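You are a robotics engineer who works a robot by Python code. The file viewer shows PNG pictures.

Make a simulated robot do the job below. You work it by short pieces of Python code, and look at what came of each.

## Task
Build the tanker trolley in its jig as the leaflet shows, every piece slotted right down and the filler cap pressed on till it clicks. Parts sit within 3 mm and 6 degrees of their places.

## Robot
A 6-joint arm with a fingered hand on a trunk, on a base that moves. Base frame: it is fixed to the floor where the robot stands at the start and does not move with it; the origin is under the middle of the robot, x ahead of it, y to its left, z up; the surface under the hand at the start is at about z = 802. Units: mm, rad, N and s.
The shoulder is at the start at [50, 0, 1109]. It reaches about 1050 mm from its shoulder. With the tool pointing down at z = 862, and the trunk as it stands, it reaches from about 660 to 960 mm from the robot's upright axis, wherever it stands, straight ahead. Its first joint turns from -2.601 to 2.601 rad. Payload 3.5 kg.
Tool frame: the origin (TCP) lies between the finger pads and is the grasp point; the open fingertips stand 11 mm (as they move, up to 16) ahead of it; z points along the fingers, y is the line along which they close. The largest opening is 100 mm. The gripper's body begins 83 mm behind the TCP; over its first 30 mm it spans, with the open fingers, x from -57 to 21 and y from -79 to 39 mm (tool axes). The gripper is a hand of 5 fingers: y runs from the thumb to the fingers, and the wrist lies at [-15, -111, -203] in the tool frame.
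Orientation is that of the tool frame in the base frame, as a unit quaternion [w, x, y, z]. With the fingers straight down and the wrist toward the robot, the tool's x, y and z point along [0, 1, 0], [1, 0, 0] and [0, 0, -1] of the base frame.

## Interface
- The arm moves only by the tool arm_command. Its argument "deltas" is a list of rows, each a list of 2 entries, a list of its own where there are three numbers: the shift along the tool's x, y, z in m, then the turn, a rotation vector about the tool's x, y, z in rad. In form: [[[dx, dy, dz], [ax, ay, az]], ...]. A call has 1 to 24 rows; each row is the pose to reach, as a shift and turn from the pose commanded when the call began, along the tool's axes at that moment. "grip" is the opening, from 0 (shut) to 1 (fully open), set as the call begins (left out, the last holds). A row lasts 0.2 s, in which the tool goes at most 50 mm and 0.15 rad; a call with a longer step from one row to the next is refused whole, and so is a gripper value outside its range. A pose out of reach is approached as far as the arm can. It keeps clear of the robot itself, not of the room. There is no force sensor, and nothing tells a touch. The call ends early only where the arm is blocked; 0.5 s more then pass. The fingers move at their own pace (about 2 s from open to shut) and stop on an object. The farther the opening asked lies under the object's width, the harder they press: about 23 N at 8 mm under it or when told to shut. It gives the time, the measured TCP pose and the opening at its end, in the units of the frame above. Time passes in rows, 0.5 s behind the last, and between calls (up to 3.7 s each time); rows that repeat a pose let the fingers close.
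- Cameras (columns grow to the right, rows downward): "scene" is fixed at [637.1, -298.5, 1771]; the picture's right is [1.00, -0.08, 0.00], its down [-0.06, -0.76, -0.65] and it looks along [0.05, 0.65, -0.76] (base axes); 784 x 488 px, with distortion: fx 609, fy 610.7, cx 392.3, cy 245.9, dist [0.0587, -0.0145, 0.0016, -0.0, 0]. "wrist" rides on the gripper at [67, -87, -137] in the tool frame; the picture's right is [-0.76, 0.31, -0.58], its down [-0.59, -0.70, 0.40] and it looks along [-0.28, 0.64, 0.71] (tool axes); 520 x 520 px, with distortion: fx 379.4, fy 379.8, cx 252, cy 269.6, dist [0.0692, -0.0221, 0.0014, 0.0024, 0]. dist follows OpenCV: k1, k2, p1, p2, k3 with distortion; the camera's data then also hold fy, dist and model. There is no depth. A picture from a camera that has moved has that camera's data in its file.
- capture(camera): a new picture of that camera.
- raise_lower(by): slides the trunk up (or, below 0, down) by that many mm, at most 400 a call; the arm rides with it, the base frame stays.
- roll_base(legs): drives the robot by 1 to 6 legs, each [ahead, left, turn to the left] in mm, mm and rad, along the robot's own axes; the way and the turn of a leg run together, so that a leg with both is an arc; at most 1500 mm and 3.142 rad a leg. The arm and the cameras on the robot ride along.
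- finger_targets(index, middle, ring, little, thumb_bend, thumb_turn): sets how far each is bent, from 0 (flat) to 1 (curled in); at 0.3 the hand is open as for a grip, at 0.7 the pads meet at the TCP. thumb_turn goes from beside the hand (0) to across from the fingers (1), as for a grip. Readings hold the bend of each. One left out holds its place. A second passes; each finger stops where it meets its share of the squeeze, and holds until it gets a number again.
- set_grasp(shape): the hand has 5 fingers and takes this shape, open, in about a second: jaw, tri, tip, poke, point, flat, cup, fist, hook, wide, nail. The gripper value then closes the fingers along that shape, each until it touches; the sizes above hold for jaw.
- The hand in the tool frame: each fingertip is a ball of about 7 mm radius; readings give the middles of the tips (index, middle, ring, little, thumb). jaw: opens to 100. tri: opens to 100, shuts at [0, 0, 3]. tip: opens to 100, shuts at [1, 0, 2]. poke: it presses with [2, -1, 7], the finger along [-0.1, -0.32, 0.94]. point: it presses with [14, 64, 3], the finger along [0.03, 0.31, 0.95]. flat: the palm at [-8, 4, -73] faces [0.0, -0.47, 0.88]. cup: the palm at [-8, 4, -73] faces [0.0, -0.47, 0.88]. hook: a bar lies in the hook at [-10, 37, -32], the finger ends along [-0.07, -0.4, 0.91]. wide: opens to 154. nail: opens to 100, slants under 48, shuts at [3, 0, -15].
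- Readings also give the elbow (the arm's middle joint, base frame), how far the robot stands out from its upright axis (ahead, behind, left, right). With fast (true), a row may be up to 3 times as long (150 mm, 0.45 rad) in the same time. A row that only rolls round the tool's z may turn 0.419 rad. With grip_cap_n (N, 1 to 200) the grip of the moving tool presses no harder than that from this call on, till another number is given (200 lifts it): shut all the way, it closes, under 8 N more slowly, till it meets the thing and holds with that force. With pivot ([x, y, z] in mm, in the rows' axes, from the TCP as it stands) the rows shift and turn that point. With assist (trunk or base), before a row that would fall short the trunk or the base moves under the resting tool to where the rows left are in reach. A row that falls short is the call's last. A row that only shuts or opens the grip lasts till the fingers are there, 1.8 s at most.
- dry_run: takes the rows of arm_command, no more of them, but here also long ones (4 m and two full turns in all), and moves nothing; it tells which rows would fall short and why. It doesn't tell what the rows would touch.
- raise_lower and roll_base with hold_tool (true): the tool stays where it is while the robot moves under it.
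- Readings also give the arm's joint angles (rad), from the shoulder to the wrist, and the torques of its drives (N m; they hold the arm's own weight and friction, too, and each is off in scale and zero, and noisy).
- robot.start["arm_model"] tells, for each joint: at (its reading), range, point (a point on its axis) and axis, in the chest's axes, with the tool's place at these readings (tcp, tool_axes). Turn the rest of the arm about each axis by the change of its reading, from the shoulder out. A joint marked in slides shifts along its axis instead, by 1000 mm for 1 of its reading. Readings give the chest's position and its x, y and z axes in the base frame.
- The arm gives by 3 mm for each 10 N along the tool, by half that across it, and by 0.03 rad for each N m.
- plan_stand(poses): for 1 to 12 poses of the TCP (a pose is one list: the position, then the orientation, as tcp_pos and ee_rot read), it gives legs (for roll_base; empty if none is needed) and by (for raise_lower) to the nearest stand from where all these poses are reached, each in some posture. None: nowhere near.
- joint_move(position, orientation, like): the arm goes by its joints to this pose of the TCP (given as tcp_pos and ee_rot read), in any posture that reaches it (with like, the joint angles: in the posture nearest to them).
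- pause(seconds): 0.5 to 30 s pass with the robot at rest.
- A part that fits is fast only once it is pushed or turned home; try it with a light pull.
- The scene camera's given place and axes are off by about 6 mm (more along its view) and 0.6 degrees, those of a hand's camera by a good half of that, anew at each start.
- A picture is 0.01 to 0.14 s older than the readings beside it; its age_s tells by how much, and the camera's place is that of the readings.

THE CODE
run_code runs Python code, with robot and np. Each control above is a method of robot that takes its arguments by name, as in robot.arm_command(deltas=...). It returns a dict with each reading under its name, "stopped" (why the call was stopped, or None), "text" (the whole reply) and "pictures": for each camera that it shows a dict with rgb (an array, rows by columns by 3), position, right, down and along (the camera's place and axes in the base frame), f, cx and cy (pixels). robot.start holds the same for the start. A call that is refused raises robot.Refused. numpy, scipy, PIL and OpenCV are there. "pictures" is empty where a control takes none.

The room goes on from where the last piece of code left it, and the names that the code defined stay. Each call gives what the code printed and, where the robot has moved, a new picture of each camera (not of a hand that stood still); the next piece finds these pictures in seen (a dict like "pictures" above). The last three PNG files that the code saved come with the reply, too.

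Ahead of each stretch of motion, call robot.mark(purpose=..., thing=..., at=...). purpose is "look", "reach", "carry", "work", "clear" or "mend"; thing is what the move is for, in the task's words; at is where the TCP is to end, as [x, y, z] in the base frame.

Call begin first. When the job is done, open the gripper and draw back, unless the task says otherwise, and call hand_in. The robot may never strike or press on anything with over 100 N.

Request:
begin()

```text
The code runs in /workdir/runs/start0.
clock: 0.0
tcp_pos: [748.7, -186.8, 1144.0]
ee_rot: [0.0, 0.708, 0.706, -0.001]
grip_width: 99.7
shape: jaw
bend: [0.3, 0.3, 0.3, 0.3, 0.3, 0.98]
fingertips: [[6.4, 55.1, 0.4], [-10.9, 56.1, 3.9], [-28.6, 56.6, -0.6], [-43.0, 53.0, -20.3], [-0.2, -57.8, 3.5]]
joint angles: [0.332, 1.939, 0.0, 0.185, 0.204, -1.325, -0.319]
joint torques: [1.4, 11.87, 1.16, 6.94, 0.15, 0.72, -0.24]
elbow: [546.5, -170.1, 1312.5]
trunk travel left (down, up): [-604.0, 106.0]
robot x, y, heading: [-1.0, 2.5, -0.002]
stands out: [819.0, 310.0, 310.0, 310.0]
chest position: [1.5, 0.1, 1108.6]
chest axes: [[1.0, 0.0, -0.0009], [0.0, 1.0, -0.0002], [0.0009, 0.0002, 1.0]]
at 0 s; pictures: scene, wrist
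```

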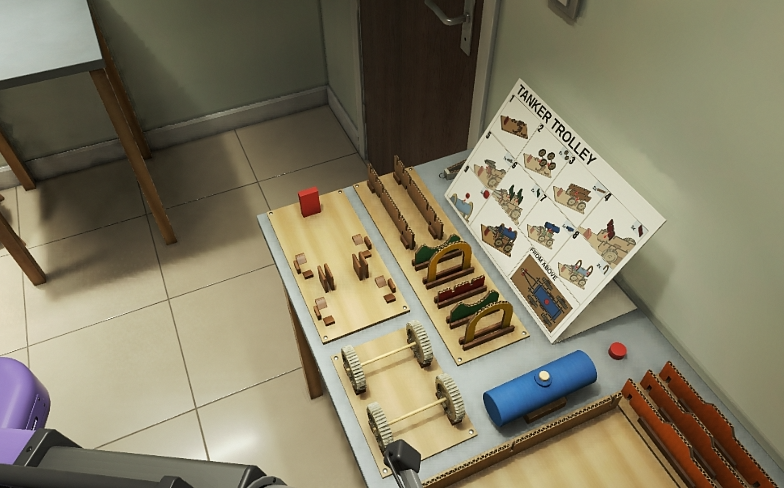

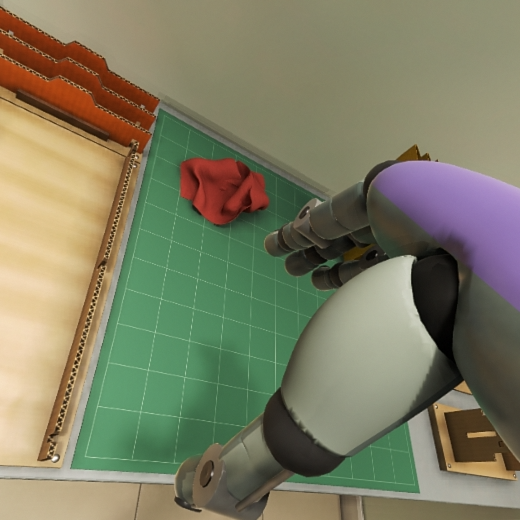

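```python
from PIL import Image
import cv2, json
S=robot.start
print(S.keys())
print(S['arm_model'])
for k,p in S['pictures'].items():
    print(k,{a:b for a,b in p.items() if a!='rgb'})
sc=S['pictures']['scene']['rgb']
def crop(img,x0,y0,x1,y1,s,name):
    im=Image.fromarray(img).crop((x0,y0,x1,y1)).resize(((x1-x0)*s,(y1-y0)*s),Image.LANCZOS); im.save(name)
crop(sc,430,70,680,350,4,'a.png')
crop(sc,250,140,540,380,4,'b.png')
crop(sc,320,300,784,488,3,'c.png')
```

```text
dict_keys(['stopped', 'text', 'clock', 'tcp_pos', 'ee_rot', 'grip_width', 'shape', 'bend', 'fingertips', 'joint angles', 'joint torques', 'elbow', 'trunk travel left (down, up)', 'robot x, y, heading', 'stands out', 'chest position', 'chest axes', 'pictures', 'arm_model'])
{'at': [0.33196, 1.93854, 0.0, 0.18466, 0.20368, -1.3247, -0.31905], 'range': [[-2.56563, 2.56563], [0.66323, 2.40855], [0.0, 0.0], [0.0, 0.33161], [-2.86234, 2.86234], [-2.00713, 2.00713], [-3.00197, 3.00197]], 'point': [[49.2, -0.2, -129.6], [49.1, -0.2, 0.4], [366.5, -109.7, 130.1], [547.0, -172.0, 203.8], [547.0, -172.0, 203.8], [635.2, -202.4, 239.8], [674.4, -202.4, 187.9]], 'axis': [[0.0009, 0.0002, -1.0], [-0.3259, -0.9454, -0.0005], [0.0, 0.0, 0.0], [0.8819, -0.3042, 0.3603], [0.8819, -0.3042, 0.3603], [-0.2502, -0.9495, -0.1892], [0.6024, 0.0002, -0.7982]], 'slides': [False, False, False, True, False, False, False], 'tcp': [746.6, -187.4, 37.0], 'tool_axes': [[-0.0001, 1.0, 0.0002], [1.0, 0.0001, 0.0008], [0.0008, 0.0002, -1.0]]}
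scene {'position': array([ 637.1, -298.5, 1771. ]), 'right': array([ 0.997 , -0.0778,  0.    ]), 'down': array([-0.0589, -0.7554, -0.6526]), 'along': array([ 0.0508,  0.6507, -0.7577]), 'f': 609.0, 'cx': 392.3, 'cy': 245.9, 'fy': 610.7, 'dist': array([ 0.0587, -0.0145,  0.0016, -0.    ,  0.    ]), 'model': 'radial', 'age_s': 0.087}
wrist {'position': array([ 660.3, -119.6, 1282.4]), 'right': array([ 0.307 , -0.7561,  0.5781]), 'down': array([-0.7036, -0.5893, -0.3971]), 'along': array([ 0.6409, -0.2848, -0.7128]), 'f': 379.4, 'cx': 252.0, 'cy': 269.6, 'fy': 379.8, 'dist': array([ 0.0692, -0.0221,  0.0014,  0.0024,  0.    ]), 'model': 'radial', 'age_s': 0.041}
at 0 s; pictures: a.png, b.png, c.png
```

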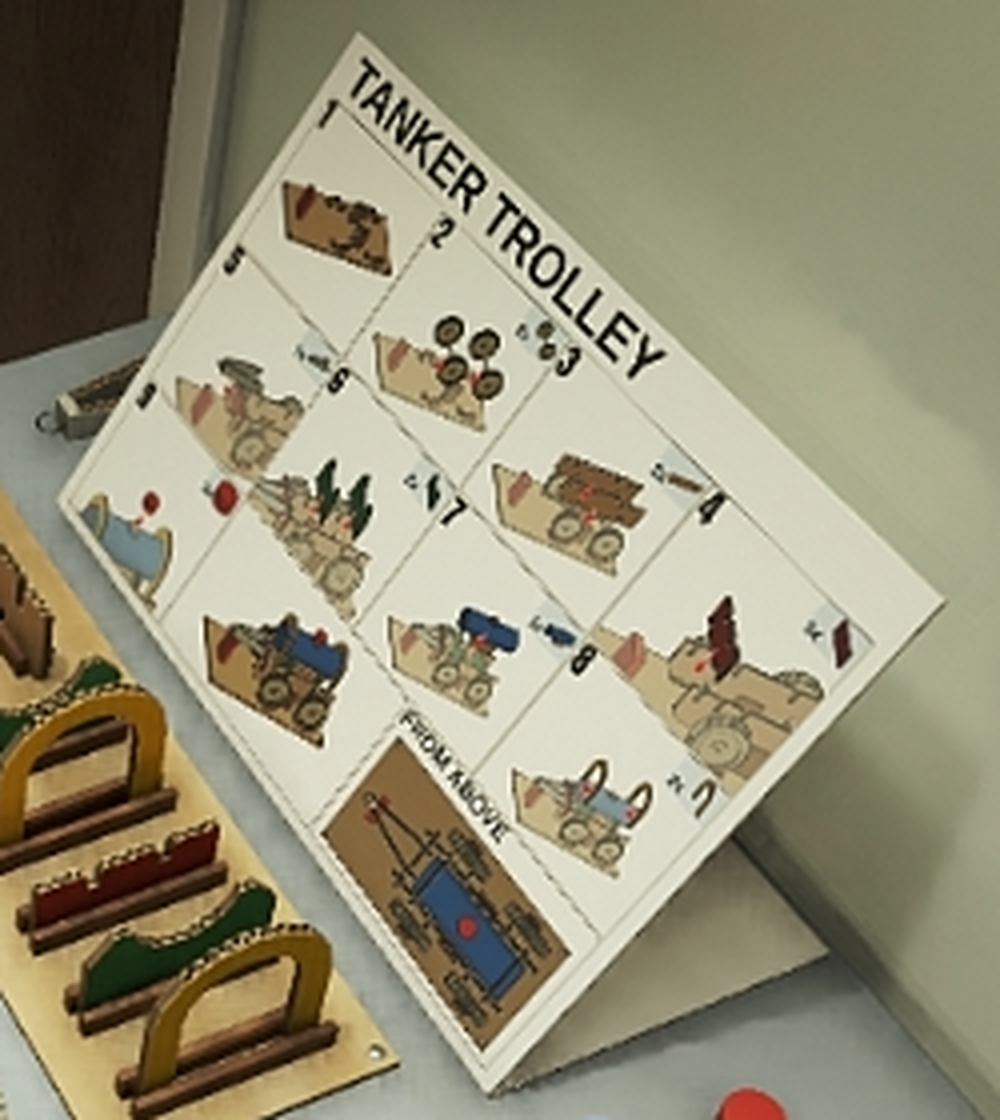

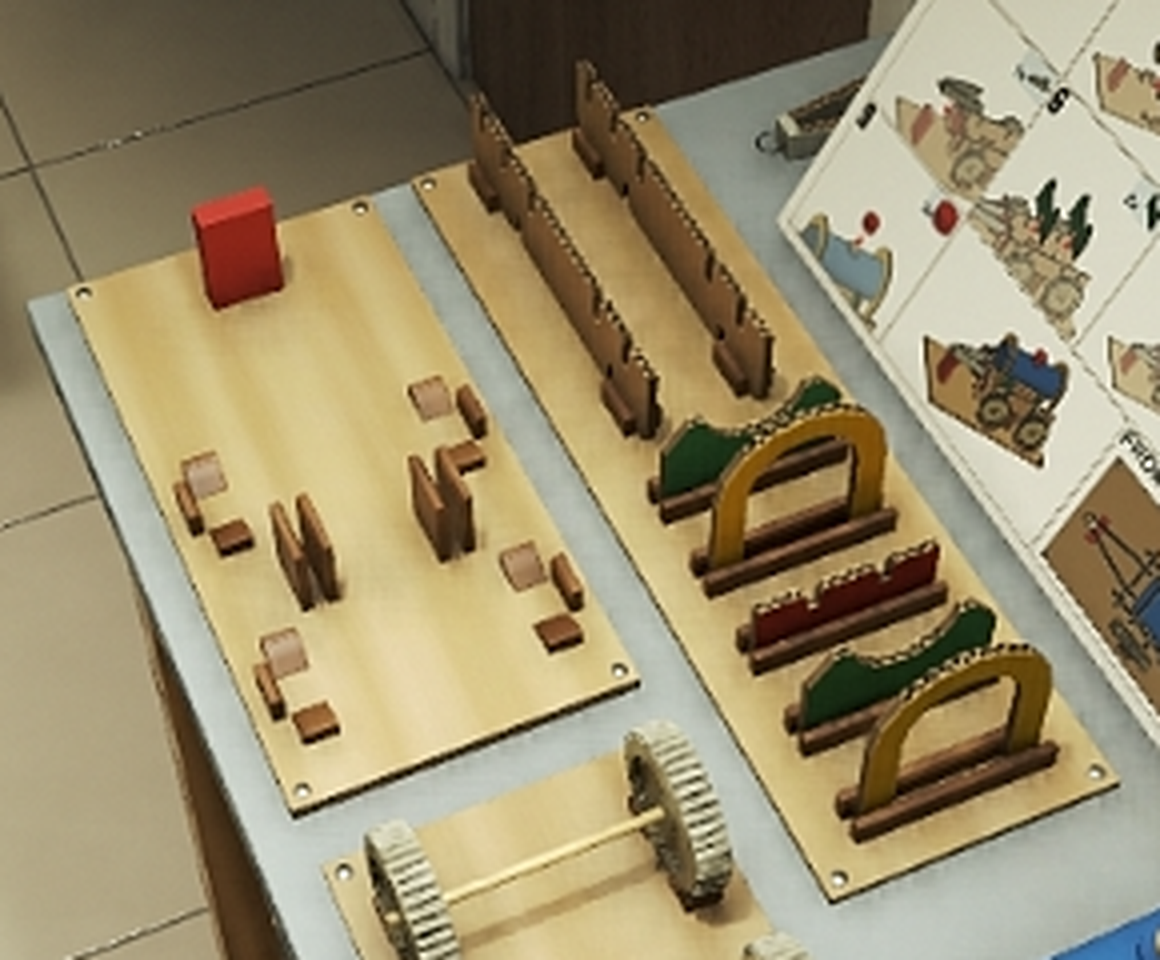

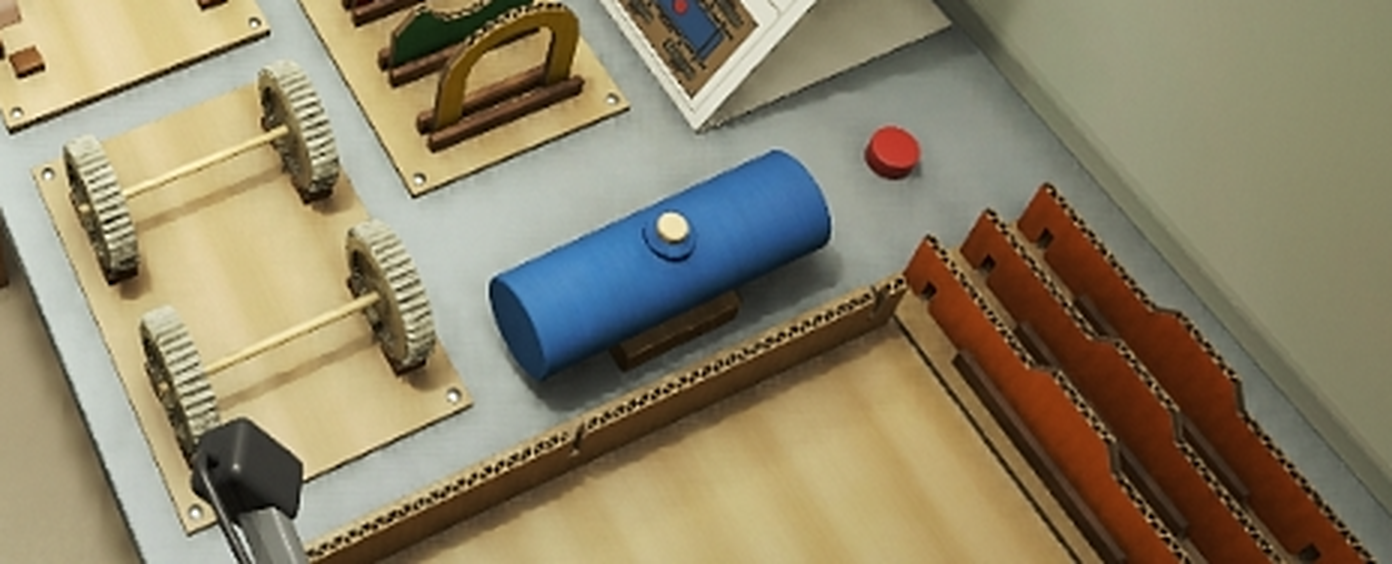

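```python
import time
ims=[]
for i in range(12):
    r=robot.capture(camera='scene')
    ims.append(r['pictures']['scene']['rgb'].astype(float))
print(r.keys(), r.get('clock'))
avg=np.mean(ims,0); print(np.std(ims,0).mean())
SC=dict(S['pictures']['scene']); SC['rgb']=avg.round().astype(np.uint8)
def Kd(c):
    return np.array([[c['f'],0,c['cx']],[0,c['fy'],c['cy']],[0,0,1.]]),np.array(c['dist'],float)
def Rc(c): return np.array([c['right'],c['down'],c['along']],float)
def proj(c,P):
    P=np.atleast_2d(np.array(P,float)); K,d=Kd(c)
    X=(P-c['position'])@Rc(c).T
    x=X[:,0]/X[:,2]; y=X[:,1]/X[:,2]; r2=x*x+y*y
    k=1+d[0]*r2+d[1]*r2**2+d[4]*r2**3
    xd=x*k+2*d[2]*x*y+d[3]*(r2+2*x*x); yd=y*k+d[2]*(r2+2*y*y)+2*d[3]*x*y
    return np.stack([K[0,0]*xd+K[0,2],K[1,1]*yd+K[1,2]],1)
def ray(c,uv):
    K,d=Kd(c)
    u=cv2.undistortPointsIter(np.array(uv,float).reshape(-1,1,2),K,d,None,None,(3,50,1e-9)).reshape(-1,2)
    D=np.c_[u,np.ones(len(u))]@Rc(c)
    return D/np.linalg.norm(D,axis=1,keepdims=True)
def onz(c,uv,z):
    D=ray(c,uv); t=(z-c['position'][2])/D[:,2]
    return c['position']+D*t[:,None]
def ortho(c,x0,x1,y0,y1,z,s,name=None):
    xs=np.arange(x0,x1,1/s); ys=np.arange(y1,y0,-1/s)
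    X,Y=np.meshgrid(xs,ys)
    uv=proj(c,np.c_[X.ravel(),Y.ravel(),np.full(X.size,z)]).astype(np.float32)
    im=cv2.remap(c['rgb'],uv[:,0].reshape(X.shape),uv[:,1].reshape(X.shape),cv2.INTER_CUBIC)
    if name: Image.fromarray(im).save(name)
    return im
ortho(SC,350,1350,0,1000,802,1.2,'a.png')
src=np.float32([[520,78.5],[666,220],[553,343],[444.5,195]]); dst=np.float32([[0,0],[1400,0],[1400,1100],[0,1100]])
H=cv2.getPerspectiveTransform(src,dst)
Image.fromarray(cv2.warpPerspective(SC['rgb'],H,(1400,1100),flags=cv2.INTER_CUBIC)).save('b.png')
```

```text
dict_keys(['stopped', 'text', 'taken', 'pictures']) None
0.7254315474450528
at 0 s; pictures: a.png, b.png
```

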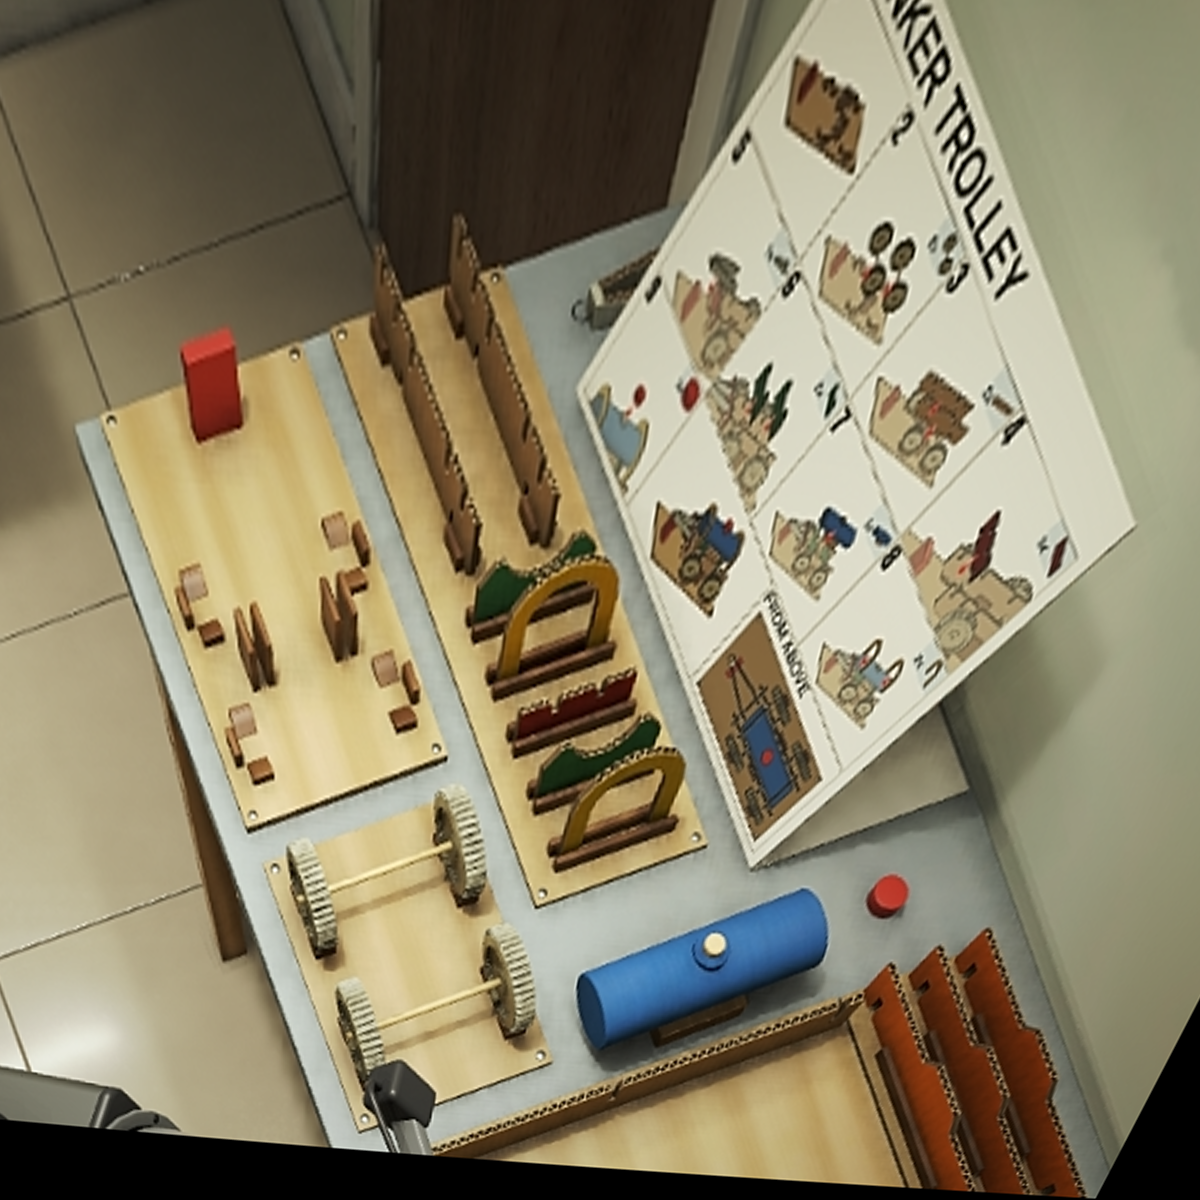

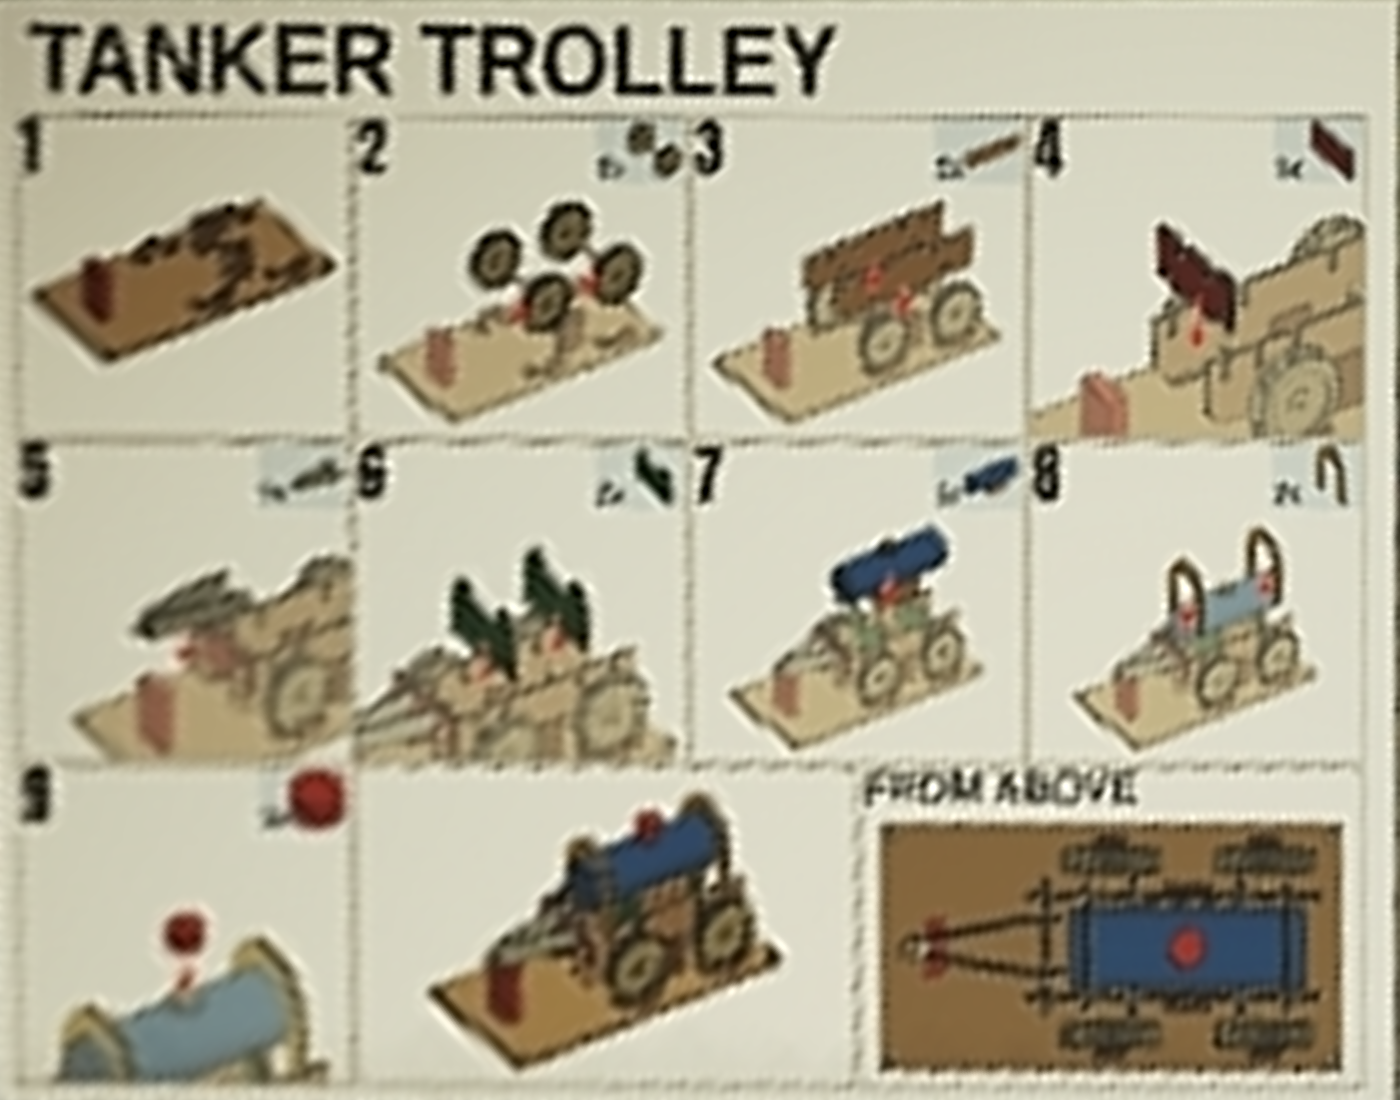

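```python
from scipy.spatial.transform import Rotation as Rot, Slerp
from scipy.optimize import least_squares
from PIL import ImageDraw
def zoom(c,x0,y0,x1,y1,s,name,step=10,pts=None,lines=None):
    img=c['rgb'] if isinstance(c,dict) else c
    M=np.float32([[s,0,-x0*s],[0,s,-y0*s]])
    im=Image.fromarray(cv2.warpAffine(img,M,(int((x1-x0)*s),int((y1-y0)*s)),flags=cv2.INTER_LANCZOS4))
    d=ImageDraw.Draw(im)
    if step:
        for x in range(-(-x0//step)*step,x1,step):
            d.line([((x-x0)*s,0),((x-x0)*s,8)],fill=(0,255,255)); d.text(((x-x0)*s+2,8),str(x),fill=(0,255,255))
        for y in range(-(-y0//step)*step,y1,step):
            d.line([(0,(y-y0)*s),(8,(y-y0)*s)],fill=(0,255,255)); d.text((10,(y-y0)*s-5),str(y),fill=(0,255,255))
    if pts is not None:
        for p in pts:
            a,b=(p[0]-x0)*s,(p[1]-y0)*s; d.ellipse([a-2,b-2,a+2,b+2],outline=(255,0,255))
    if lines is not None:
        for L in lines:
            d.line([((p[0]-x0)*s,(p[1]-y0)*s) for p in L],fill=(0,255,255))
    if name: im.save(name)
    return im
zoom(SC,260,175,420,350,7,'a.png')
zoom(SC,345,145,535,370,6,'b.png')
zoom(SC,325,310,485,485,7,'c.png')
```

```text
at 0 s; pictures: a.png, b.png, c.png
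```

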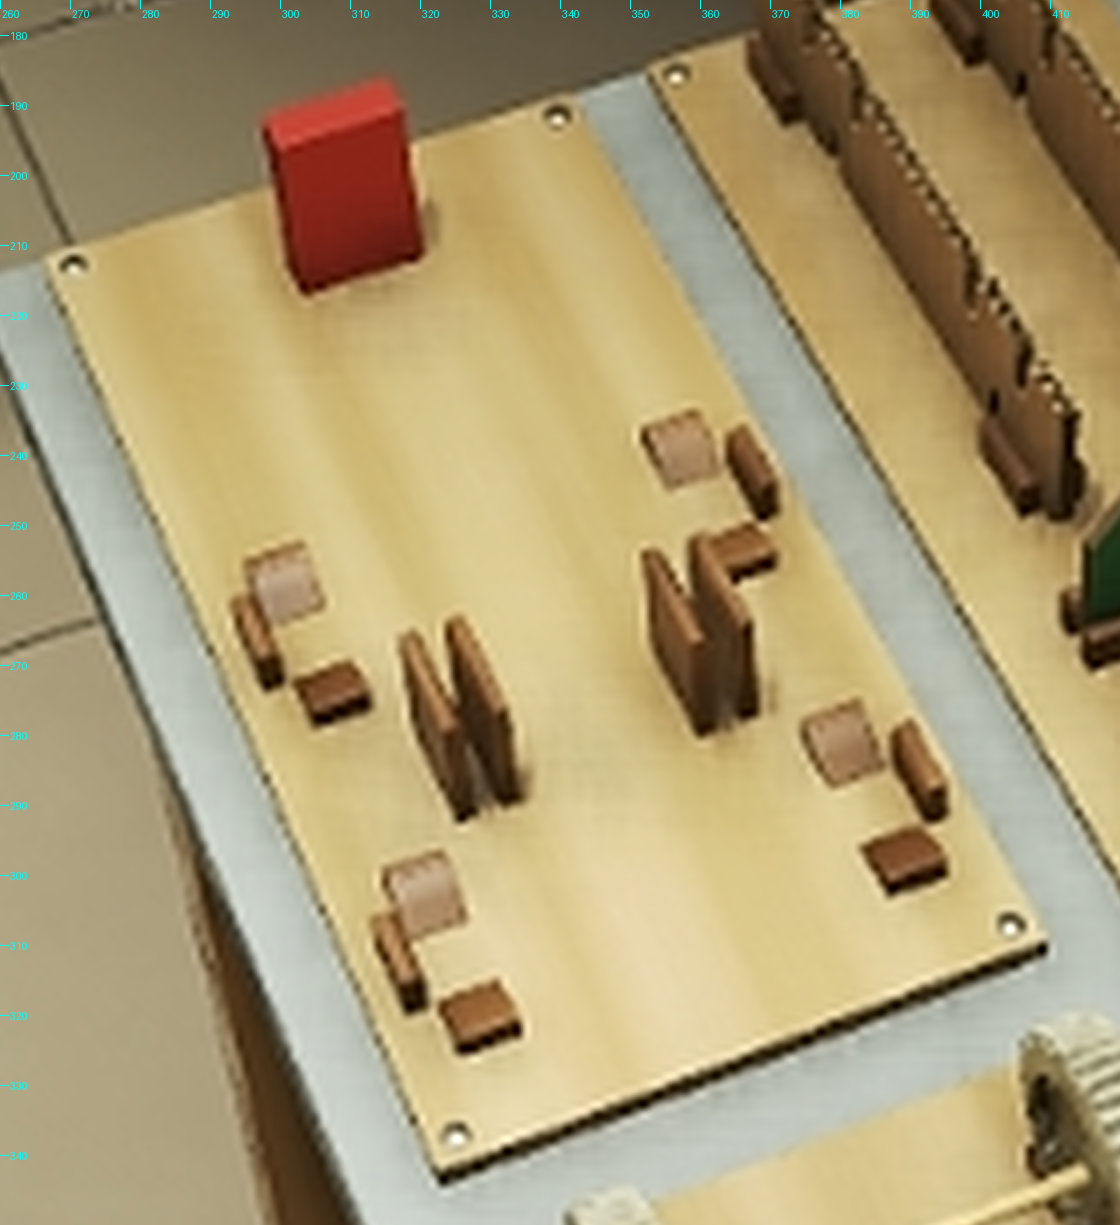

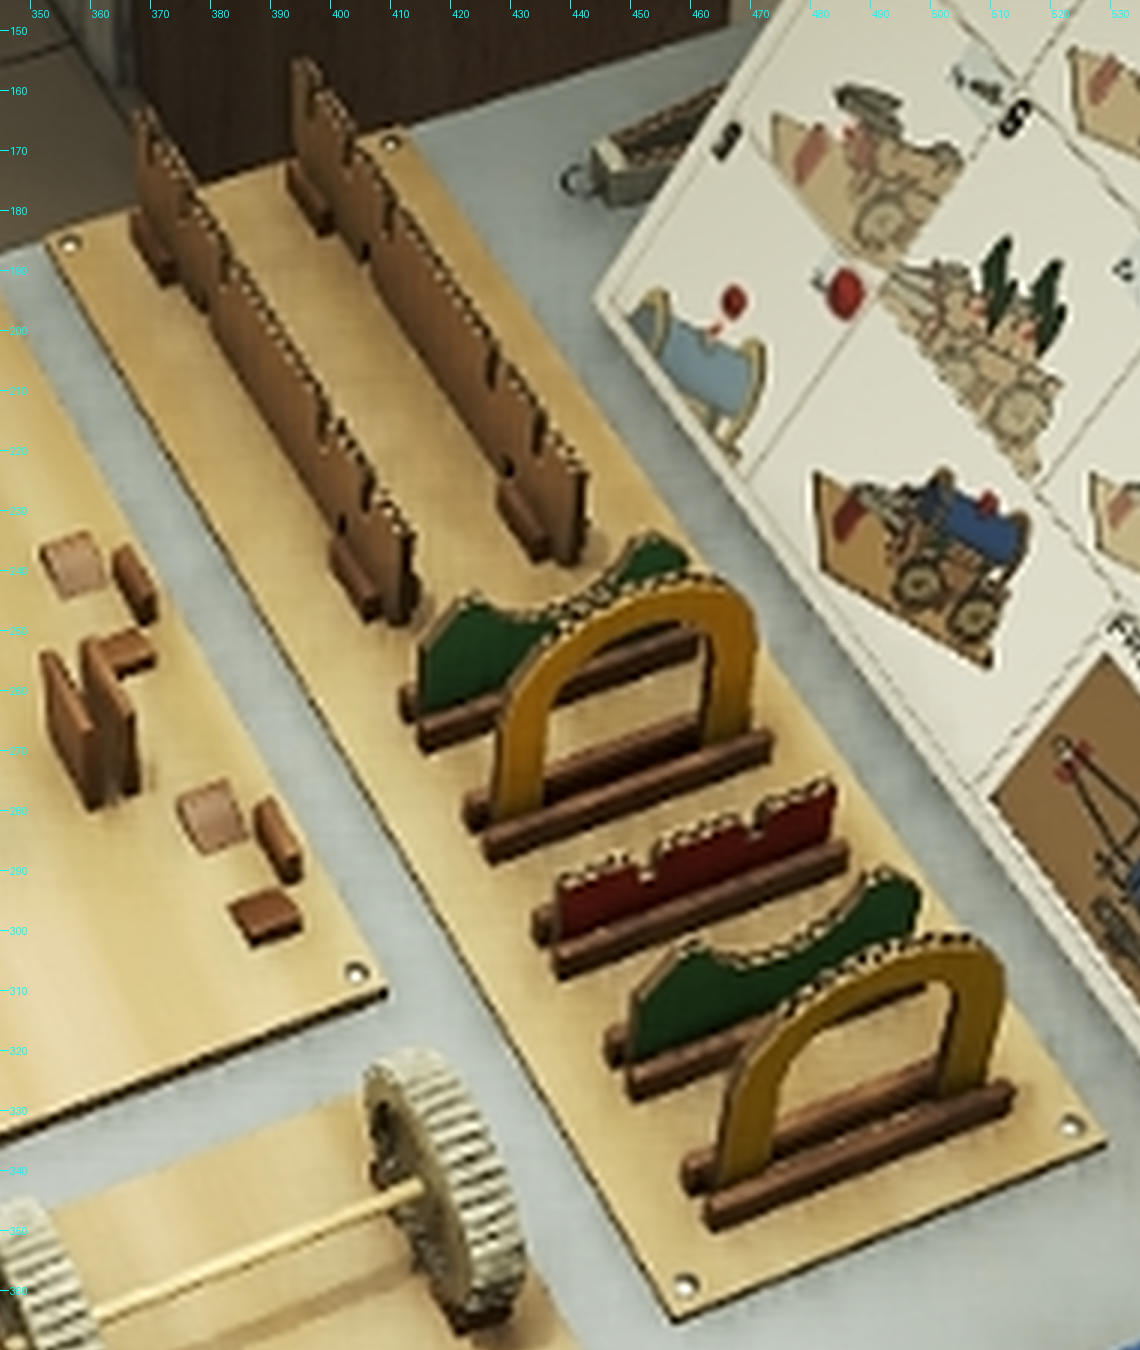

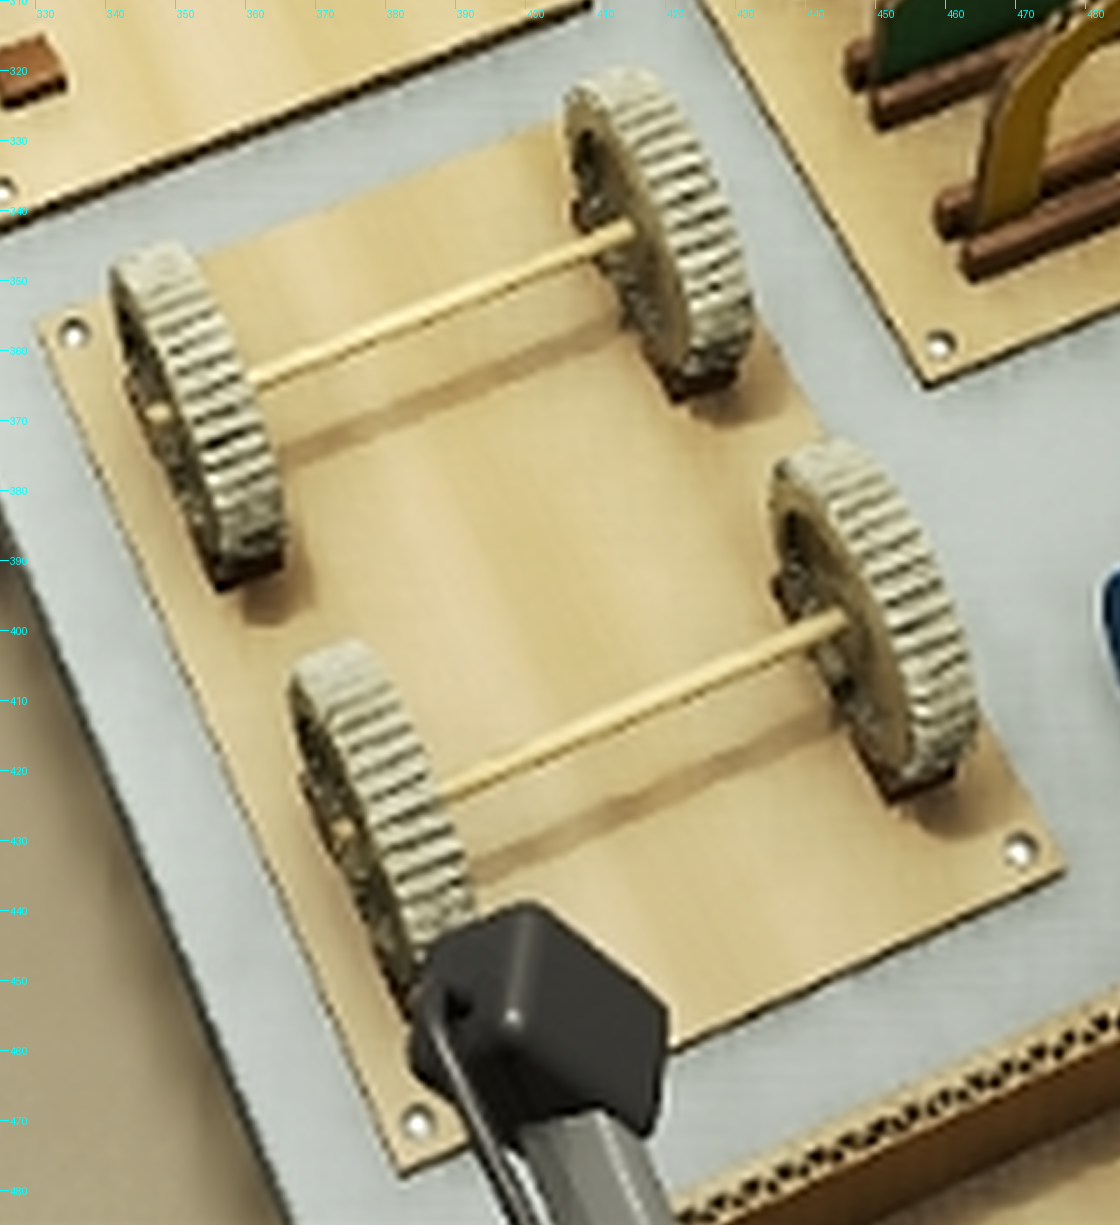

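```python
np.set_printoptions(precision=1,suppress=True,linewidth=150)
def zp(x0,y0,s,*pts): return np.array([[x0+p[0]/s,y0+p[1]/s] for p in pts])
jigs=zp(260,175,7,(74,265),(557,117),(1010,925),(456,1136))
parts=zp(345,145,6,(70,244),(391,143),(1070,1127),(686,1285))
axb=zp(325,310,7,(74,333),(1020,850),(418,1122))
J=onz(SC,jigs,807); print(J)
for a,b in [(0,1),(3,2)]: d=J[b]-J[a]; print(np.degrees(np.arctan2(d[1],d[0])),np.linalg.norm(d))
for a,b in [(3,0),(2,1)]: d=J[b]-J[a]; print(np.degrees(np.arctan2(d[1],d[0]))-90,np.linalg.norm(d))
TH=np.radians(19.3)
RT=Rot.from_euler('z',TH).as_matrix()   # table->base
def T(p): return np.array(p,float)@RT      # base->table
def B(p): return np.array(p,float)@RT.T
print('jig',T(J)); print('parts',T(onz(SC,parts,805))); print('axb',T(onz(SC,axb,805)))
print('chocks',T(onz(SC,zp(260,175,7,(284,580),(333,688),(425,892),(480,1012),(680,448),(740,545),(840,743),(905,855)),812)))
print('guide feet',T(onz(SC,zp(260,175,7,(455,822),(478,815),(503,806),(524,800),(697,737),(717,730),(740,720),(759,714)),807)))
print('post',T(onz(SC,zp(260,175,7,(302,294),(424,258)),807)))
for z in (835,840,845): print('axle',z,T(onz(SC,zp(325,310,7,(158,412),(250,381),(634,233),(345,830),(440,792),(847,620)),z)))
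print('rail near ends',T(onz(SC,zp(345,145,6,(400,626),(568,566)),805)))
print('holders',T(onz(SC,zp(345,145,6,(423,754),(490,865),(772,758),(560,981),(847,870),(635,1103),(713,1232),(1015,1108)),805)))
for z in (835,845): print('tank',T(onz(SC,[[492,409],[590,366],[544,376]],z)))
print('cap',T(onz(SC,[[618,349.5]],818)))
print('ring',T(onz(SC,zp(345,145,6,(578,181)),812)))
print('leaflet',T(onz(SC,[[444.5,195],[553,343]],803)))
```

```text
[[443.8 645.  807. ]
 [595.4 699.4 807. ]
 [712.6 373.2 807. ]
 [560.8 317.7 807. ]]
19.751011692774675 161.08829892804613
20.091324718661856 161.66523354828337
19.66886468498039 347.59546323143115
19.763528071080785 346.6348958512174
jig [[632.1 462.  807. ]
 [793.1 463.3 807. ]
 [795.9 116.7 807. ]
 [634.3 114.4 807. ]]
parts [[836.4 468.  805. ]
 [972.3 470.3 805. ]
 [975.2 -23.3 805. ]
 [840.3 -24.9 805. ]]
axb [[ 637.5   67.9  805. ]
 [ 794.1 -151.5  805. ]
 [ 639.1 -152.7  805. ]]
chocks [[651.2 309.8 812. ]
 [651.6 266.1 812. ]
 [652.  188.4 812. ]
 [652.5 145.3 812. ]
 [775.7 310.9 812. ]
 [777.9 268.5 812. ]
 [776.3 189.5 812. ]
 [777.5 146.5 812. ]]
guide feet [[668.3 211.1 807. ]
 [675.  210.8 807. ]
 [682.5 210.9 807. ]
 [688.6 210.5 807. ]
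 [741.3 211.5 807. ]
 [747.4 211.5 807. ]
 [754.8 212.2 807. ]
 [760.6 212.  807. ]]
post [[693.1 421.6 807. ]
 [732.9 421.  807. ]]
axle 835 [[644.6  21.4 835. ]
 [668.5  20.2 835. ]
 [773.5  20.1 835. ]
 [645.6 -95.8 835. ]
 [669.2 -96.3 835. ]
 [774.7 -96.  835. ]]
axle 840 [[643.8  18.7 840. ]
 [667.6  17.5 840. ]
 [772.1  17.4 840. ]
 [644.9 -97.9 840. ]
 [668.3 -98.4 840. ]
 [773.3 -98.1 840. ]]
axle 845 [[ 643.1   15.9  845. ]
 [ 666.7   14.8  845. ]
 [ 770.6   14.6  845. ]
 [ 644.1 -100.   845. ]
 [ 667.4 -100.5  845. ]
 [ 771.8 -100.2  845. ]]
rail near ends [[871.1 244.4 805. ]
 [936.9 245.7 805. ]]
holders [[854.3 190.  805. ]
 [854.7 139.2 805. ]
 [961.1 141.3 805. ]
 [855.1  88.8 805. ]
 [961.   90.4 805. ]
 [855.9  38.3 805. ]
 [856.4 -12.1 805. ]
 [963.3 -10.5 805. ]]
tank [[ 835.4 -142.5  835. ]
 [1029.6 -140.5  835. ]
 [ 946.7 -125.5  835. ]]
tank [[ 831.9 -146.2  845. ]
 [1024.  -144.2  845. ]
 [ 941.9 -129.4  845. ]]
cap [[1104.6 -126.2  818. ]]
ring [[1025.6  414.8  812. ]]
leaflet [[1007.5  361.9  803. ]
 [1014.2  -62.6  803. ]]
at 0 s; pictures: none, as the robot has not moved
```

```python
TH=np.radians(19.8); RT=Rot.from_euler('z',TH).as_matrix()
def q2R(q): return Rot.from_quat([q[1],q[2],q[3],q[0]]).as_matrix()
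def R2q(R): q=Rot.from_matrix(R).as_quat(); return [q[3],q[0],q[1],q[2]]
def Rpsi(psi,rx=0,ry=0):
    "tool orientation in the TABLE frame; rx, ry extra turns about the tool's own axes (deg)"
    a=np.radians(psi); R=np.array([[-np.sin(a),np.cos(a),0],[np.cos(a),np.sin(a),0],[0,0,-1.]]).T
    return R@Rot.from_rotvec(np.radians([rx,ry,0])).as_matrix()
def camT(c):
    c=dict(c); c['position']=T(c['position'])
    for k in ('right','down','along'): c[k]=T(c[k])
    return c
SCT=camT(SC)
ST={'r':S}; LOG=[]
def upd(r):
    if 'tcp_pos' in r:
        ST['r']=r; ST['p']=T(r['tcp_pos']); ST['R']=RT.T@q2R(r['ee_rot'])
    return r
upd(S)
def show():
    r=ST['r']; R=ST['R']; psi=np.degrees(np.arctan2(R[1,1],R[0,1]))
    print('tcp',ST['p'],'psi %.2f'%psi,'zaxis',np.round(R[:,2],4).tolist(),'grip',r['grip_width'],r['shape'],'stopped',r['stopped'],'t',r['clock'])
    print('  q',r['joint angles'],'tq',r['joint torques'],'base',r['robot x, y, heading'],'chest',r['chest position'])
    print('  tips',r['fingertips'],'bend',r['bend'])
def snap(tag,n=3,scene=False):
    ims=[]; 
    for i in range(n):
        c=robot.capture(camera='wrist')['pictures']['wrist']; ims.append(c['rgb'].astype(float))
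    c=camT(c); c['rgb']=np.mean(ims,0).round().astype(np.uint8); c['p']=ST['p'].copy(); c['R']=ST['R'].copy(); c['tag']=tag
    c['r']={k:v for k,v in ST['r'].items() if k!='pictures'}
    W[tag]=c
    if scene:
        ims=[robot.capture(camera='scene')['pictures']['scene']['rgb'].astype(float) for i in range(n)]
        s=dict(SCT); s['rgb']=np.mean(ims,0).round().astype(np.uint8); SS[tag]=s
    return c
W={}; SS={}
c=camT(S['pictures']['wrist']); c['p']=ST['p'].copy(); c['R']=ST['R'].copy(); W['start']=c
robot.mark(purpose='reach',thing='first axle (stand square to the table)',at=B([838,-187,1144]).tolist())
r=upd(robot.roll_base(legs=[[86,22,TH]])); show()
c=snap('s1',scene=True)
```

```text
tcp [ 836.4 -179.4 1144.6] psi -0.01 zaxis [-0.0016, -0.0012, -1.0] grip 99.7 jaw stopped None t 1.7
  q [0.332, 1.939, 0.0, 0.185, 0.202, -1.326, -0.318] tq [1.19, 11.67, 0.95, 6.99, 0.19, 0.68, -0.22] base [79.3, 38.6, 0.343] chest [81.4, 36.8, 1108.0]
  tips [[6.4, 55.1, 0.4], [-10.9, 56.1, 3.9], [-28.6, 56.6, -0.6], [-43.0, 53.0, -20.3], [-0.2, -57.8, 3.5]] bend [0.3, 0.3, 0.3, 0.3, 0.3, 0.98]
at 2 s; pictures: scene, wrist
```

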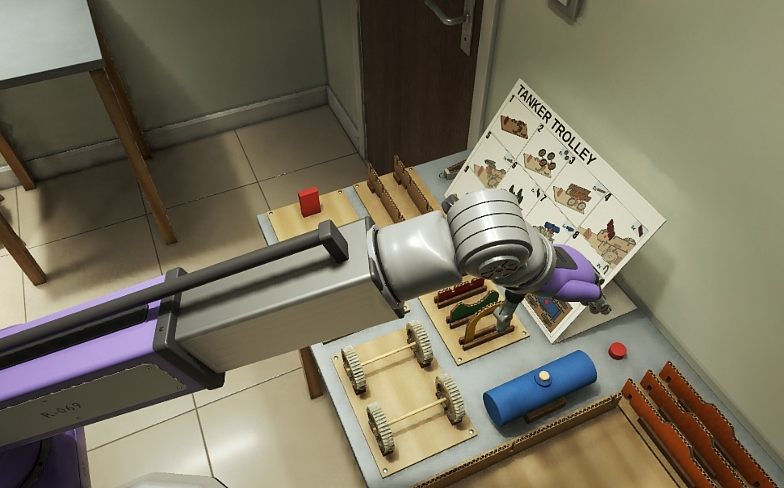

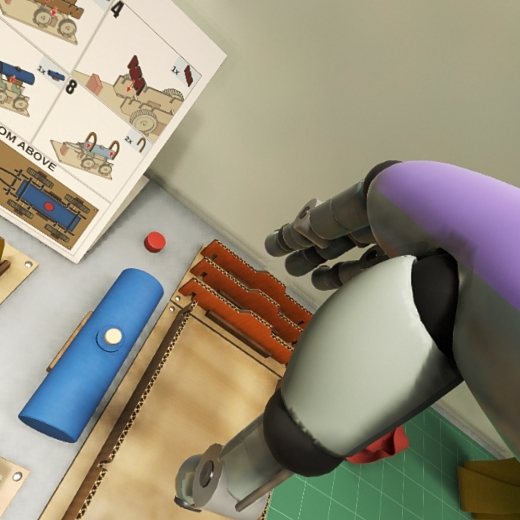

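```python
def plan_rows(p0,R0,wps,v=45,w=0.14,blend=40,ease=(1.5,2.0)):
    "wps: list of (pos,R[,vmax]) in table frame; returns list of (p,R) per row, corners rounded"
    P=[np.array(p0,float)]+[np.array(x[0],float) for x in wps]; Rs=[R0]+[x[1] for x in wps]
    V=[x[2] if len(x)>2 else v for x in wps]
    seg=[]
    for i in range(len(wps)):
        d=np.linalg.norm(P[i+1]-P[i]); rv=Rot.from_matrix(Rs[i].T@Rs[i+1]).as_rotvec(); a=np.linalg.norm(rv)
        ww=w if np.linalg.norm(rv[:2])>0.02 else max(w,0.14)
        seg.append(max(d/V[i],a/ww,1e-3))
    t=np.r_[0,np.cumsum(seg)]; tot=t[-1]
    n=int(np.ceil(tot+0.5*(ease[0]+ease[1])))
    n=max(n,1)
    e0,e1=ease
    if e0+e1>n: k=n/(e0+e1); e0*=k; e1*=k
    tt=np.linspace(0,n,n*50+1); vel=np.minimum(1,np.minimum((tt+1e-9)/max(e0,1e-6),(n-tt+1e-9)/max(e1,1e-6)))
    s=np.r_[0,np.cumsum((vel[1:]+vel[:-1])/2)]; s=s/s[-1]*tot
    sl=Slerp(t,Rot.from_matrix(np.array(Rs))); P=np.array(P)
    out=[]
    for k in range(1,n+1):
        x=min(s[k*50],tot)
        h=min(blend/45.,x,tot-x)   # smoothing window in rows
        xs=np.clip(x+np.linspace(-h,h,11),0,tot)
        p=np.mean([[np.interp(a,t,P[:,j]) for j in range(3)] for a in xs],0)
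        out.append((p,sl(xs).mean().as_matrix()))
    return out
def to_deltas(p0,R0,rows):
    return [[(R0.T@(p-p0)/1000).tolist(),Rot.from_matrix(R0.T@R).as_rotvec().tolist()] for p,R in rows]
CMD={'p':ST['p'].copy(),'R':ST['R'].copy()}
def run_rows(rows,grip=None,**kw):
    while rows:
        part,rows=rows[:24],rows[24:]
        a=dict(deltas=to_deltas(CMD['p'],CMD['R'],part),**kw)
        if grip is not None: a['grip']=grip
        r=upd(robot.arm_command(**a))
        CMD['p'],CMD['R']=part[-1][0].copy(),part[-1][1].copy()
        LOG.append((CMD['p'].copy(),CMD['R'].copy(),{k:v for k,v in r.items() if k!='pictures'}))
        if r['stopped']:
            print('STOPPED',r['stopped'],r['text']); break
    print('err p',ST['p']-CMD['p'],'rot(deg, table axes)',np.round(np.degrees(Rot.from_matrix(ST['R']@CMD['R'].T).as_rotvec()),2).tolist())
    return r
def go(wps,grip=None,v=45,w=0.14,blend=40,ease=(1.5,2.0),**kw):
    return run_rows(plan_rows(CMD['p'],CMD['R'],wps,v,w,blend,ease),grip,**kw)
def dry(wps):
    r=robot.dry_run(deltas=to_deltas(CMD['p'],CMD['R'],[(np.array(x[0],float),x[1]) for x in wps])); print(r['text'])
def mark(purpose,thing,p): robot.mark(purpose=purpose,thing=thing,at=[float(x) for x in B(p)])
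dry([([780,-50,1040],Rpsi(45)),([705,12,930],Rpsi(90)),([705,12,845],Rpsi(90)),([705,285,845],Rpsi(90)),([705,-100,845],Rpsi(90)),([940,350,845],Rpsi(0)),([682,235,875],Rpsi(0)),([912,90,825],Rpsi(90))])
mark('reach','first axle',[780,-50,1040])
r=go([([780,-50,1040],Rpsi(45))]); show()
c=snap('s2',scene=True)
zoom(c,0,0,520,520,2.2,'a.png',step=50)
```

```text
would fall short: row 2, 3, 4 (row 2: the arm would meet the robot's body; short by 104.0 mm and 0.559 rad; another posture of the arm reaches the last pose; with assist the robot looks for a place from which the rows are in reach)
fingertips at the last pose, as now bent (base frame): [[803.0, 443.0, 826.0], [818.0, 450.0, 822.0], [834.0, 456.0, 826.0], [849.0, 457.0, 847.0], [847.0, 338.0, 823.0]]
err p [-1.8 -1.6  0.1] rot(deg, table axes) [-0.16, -0.04, -0.09]
tcp [ 778.2  -51.6 1040.1] psi 44.91 zaxis [0.0006, -0.0028, -1.0] grip 99.7 jaw stopped None t 4.4
  q [0.251, 1.796, 0.0, 0.126, 0.548, -1.45, -1.007] tq [1.39, 11.27, 1.12, 4.33, 0.5, 0.24, -0.22] base [79.2, 38.5, 0.343] chest [81.1, 36.8, 1108.0]
  tips [[6.4, 55.1, 0.4], [-10.9, 56.1, 3.9], [-28.6, 56.6, -0.6], [-43.0, 53.0, -20.3], [-0.2, -57.8, 3.5]] bend [0.3, 0.3, 0.3, 0.3, 0.3, 0.98]
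at 4 s; pictures: scene, wrist, a.png
```

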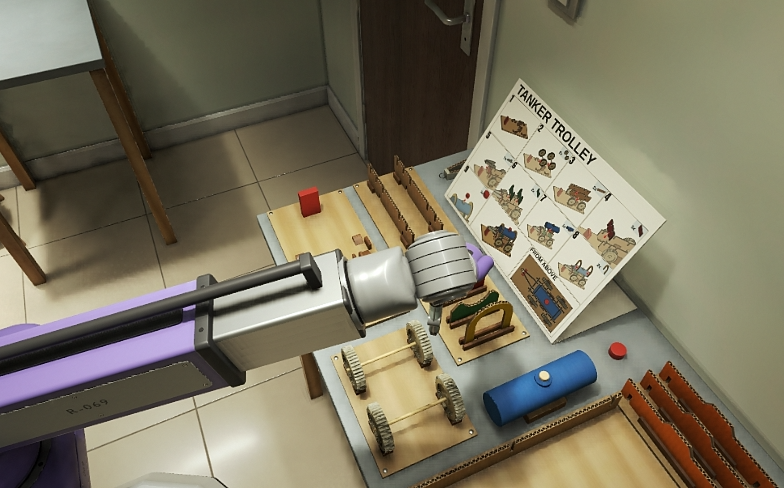

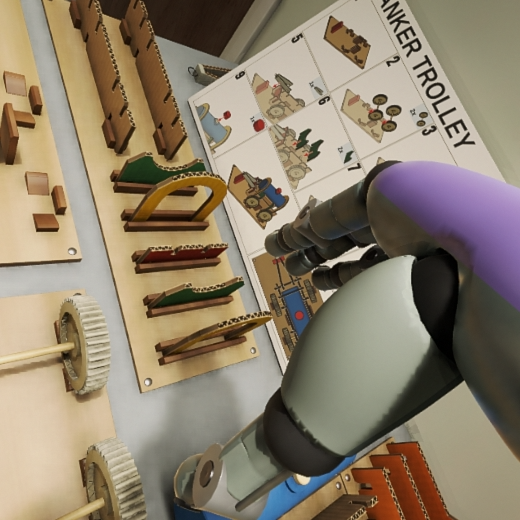

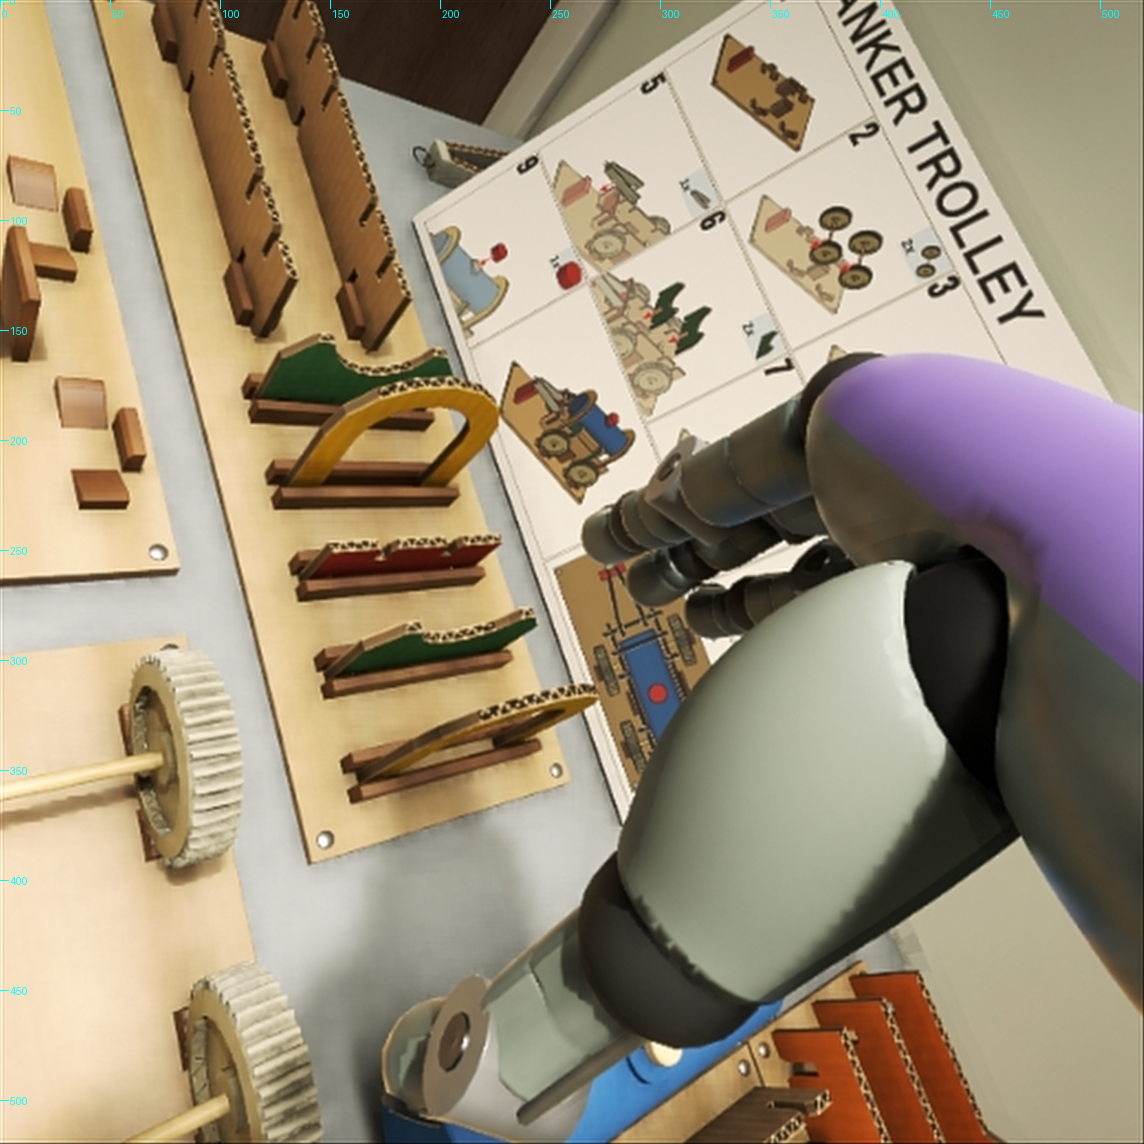

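```python
def dry1(wps):
    r=robot.dry_run(deltas=to_deltas(CMD['p'],CMD['R'],[(np.array(x[0],float),x[1]) for x in wps])); return r['text'].split('\n')[0]
for psi in (60,70,80,85,90):
    print(psi,dry1([([705,12,930],Rpsi(psi))]))
for p in ([705,12,845],[705,-100,845],[705,288,845],[705,167,845],[912,90,825],[912,200,850],[912,0,870],[717,335,885],[717,150,930]):
    print(p,'+90',dry1([(p,Rpsi(45)),(p,Rpsi(90))]))
    print(p,'-90',dry1([(p,Rpsi(0)),(p,Rpsi(-90))]))
```

```text
60 every row is in reach
70 every row is in reach
80 would fall short: row 1 (row 1: the arm would meet the robot's body; short by 86.0 mm and 0.349 rad; the last pose is in reach with the trunk moved by 50.0 mm; with assist the robot looks for a place from which the rows are in reach)
85 would fall short: row 1 (row 1: the arm would meet the robot's body; short by 97.0 mm and 0.454 rad; the last pose is in reach with the trunk moved by 50.0 mm; with assist the robot looks for a place from which the rows are in reach)
90 would fall short: row 1 (row 1: the arm would meet the robot's body; short by 104.0 mm and 0.559 rad; the last pose is in reach with the trunk moved by 50.0 mm; with assist the robot looks for a place from which the rows are in reach)
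[705, 12, 845] +90 every row is in reach
[705, 12, 845] -90 would fall short: row 1, 2 (row 1: joint 3 at its end (1 is at the shoulder); short by 58.0 mm and 0.209 rad; another posture of the arm reaches the last pose; with assist the robot looks for a place from which the rows are in reach)
[705, -100, 845] +90 every row is in reach
[705, -100, 845] -90 would fall short: row 1, 2 (row 1: joint 3 at its end (1 is at the shoulder); short by 21.0 mm and 0.07 rad; another posture of the arm reaches the last pose; with assist the robot looks for a place from which the rows are in reach)
[705, 288, 845] +90 every row is in reach
[705, 288, 845] -90 every row is in reach
[705, 167, 845] +90 every row is in reach
[705, 167, 845] -90 would fall short: row 1 (row 1: joint 3 at its end (1 is at the shoulder); short by 65.0 mm and 0.157 rad; another posture of the arm reaches the last pose; with assist the robot looks for a place from which the rows are in reach)
[912, 90, 825] +90 every row is in reach
[912, 90, 825] -90 every row is in reach
[912, 200, 850] +90 every row is in reach
[912, 200, 850] -90 every row is in reach
[912, 0, 870] +90 every row is in reach
[912, 0, 870] -90 every row is in reach
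[717, 335, 885] +90 every row is in reach
[717, 335, 885] -90 every row is in reach
[717, 150, 930] +90 every row is in reach
[717, 150, 930] -90 every row is in reach
at 4 s; pictures: scene, wrist
```

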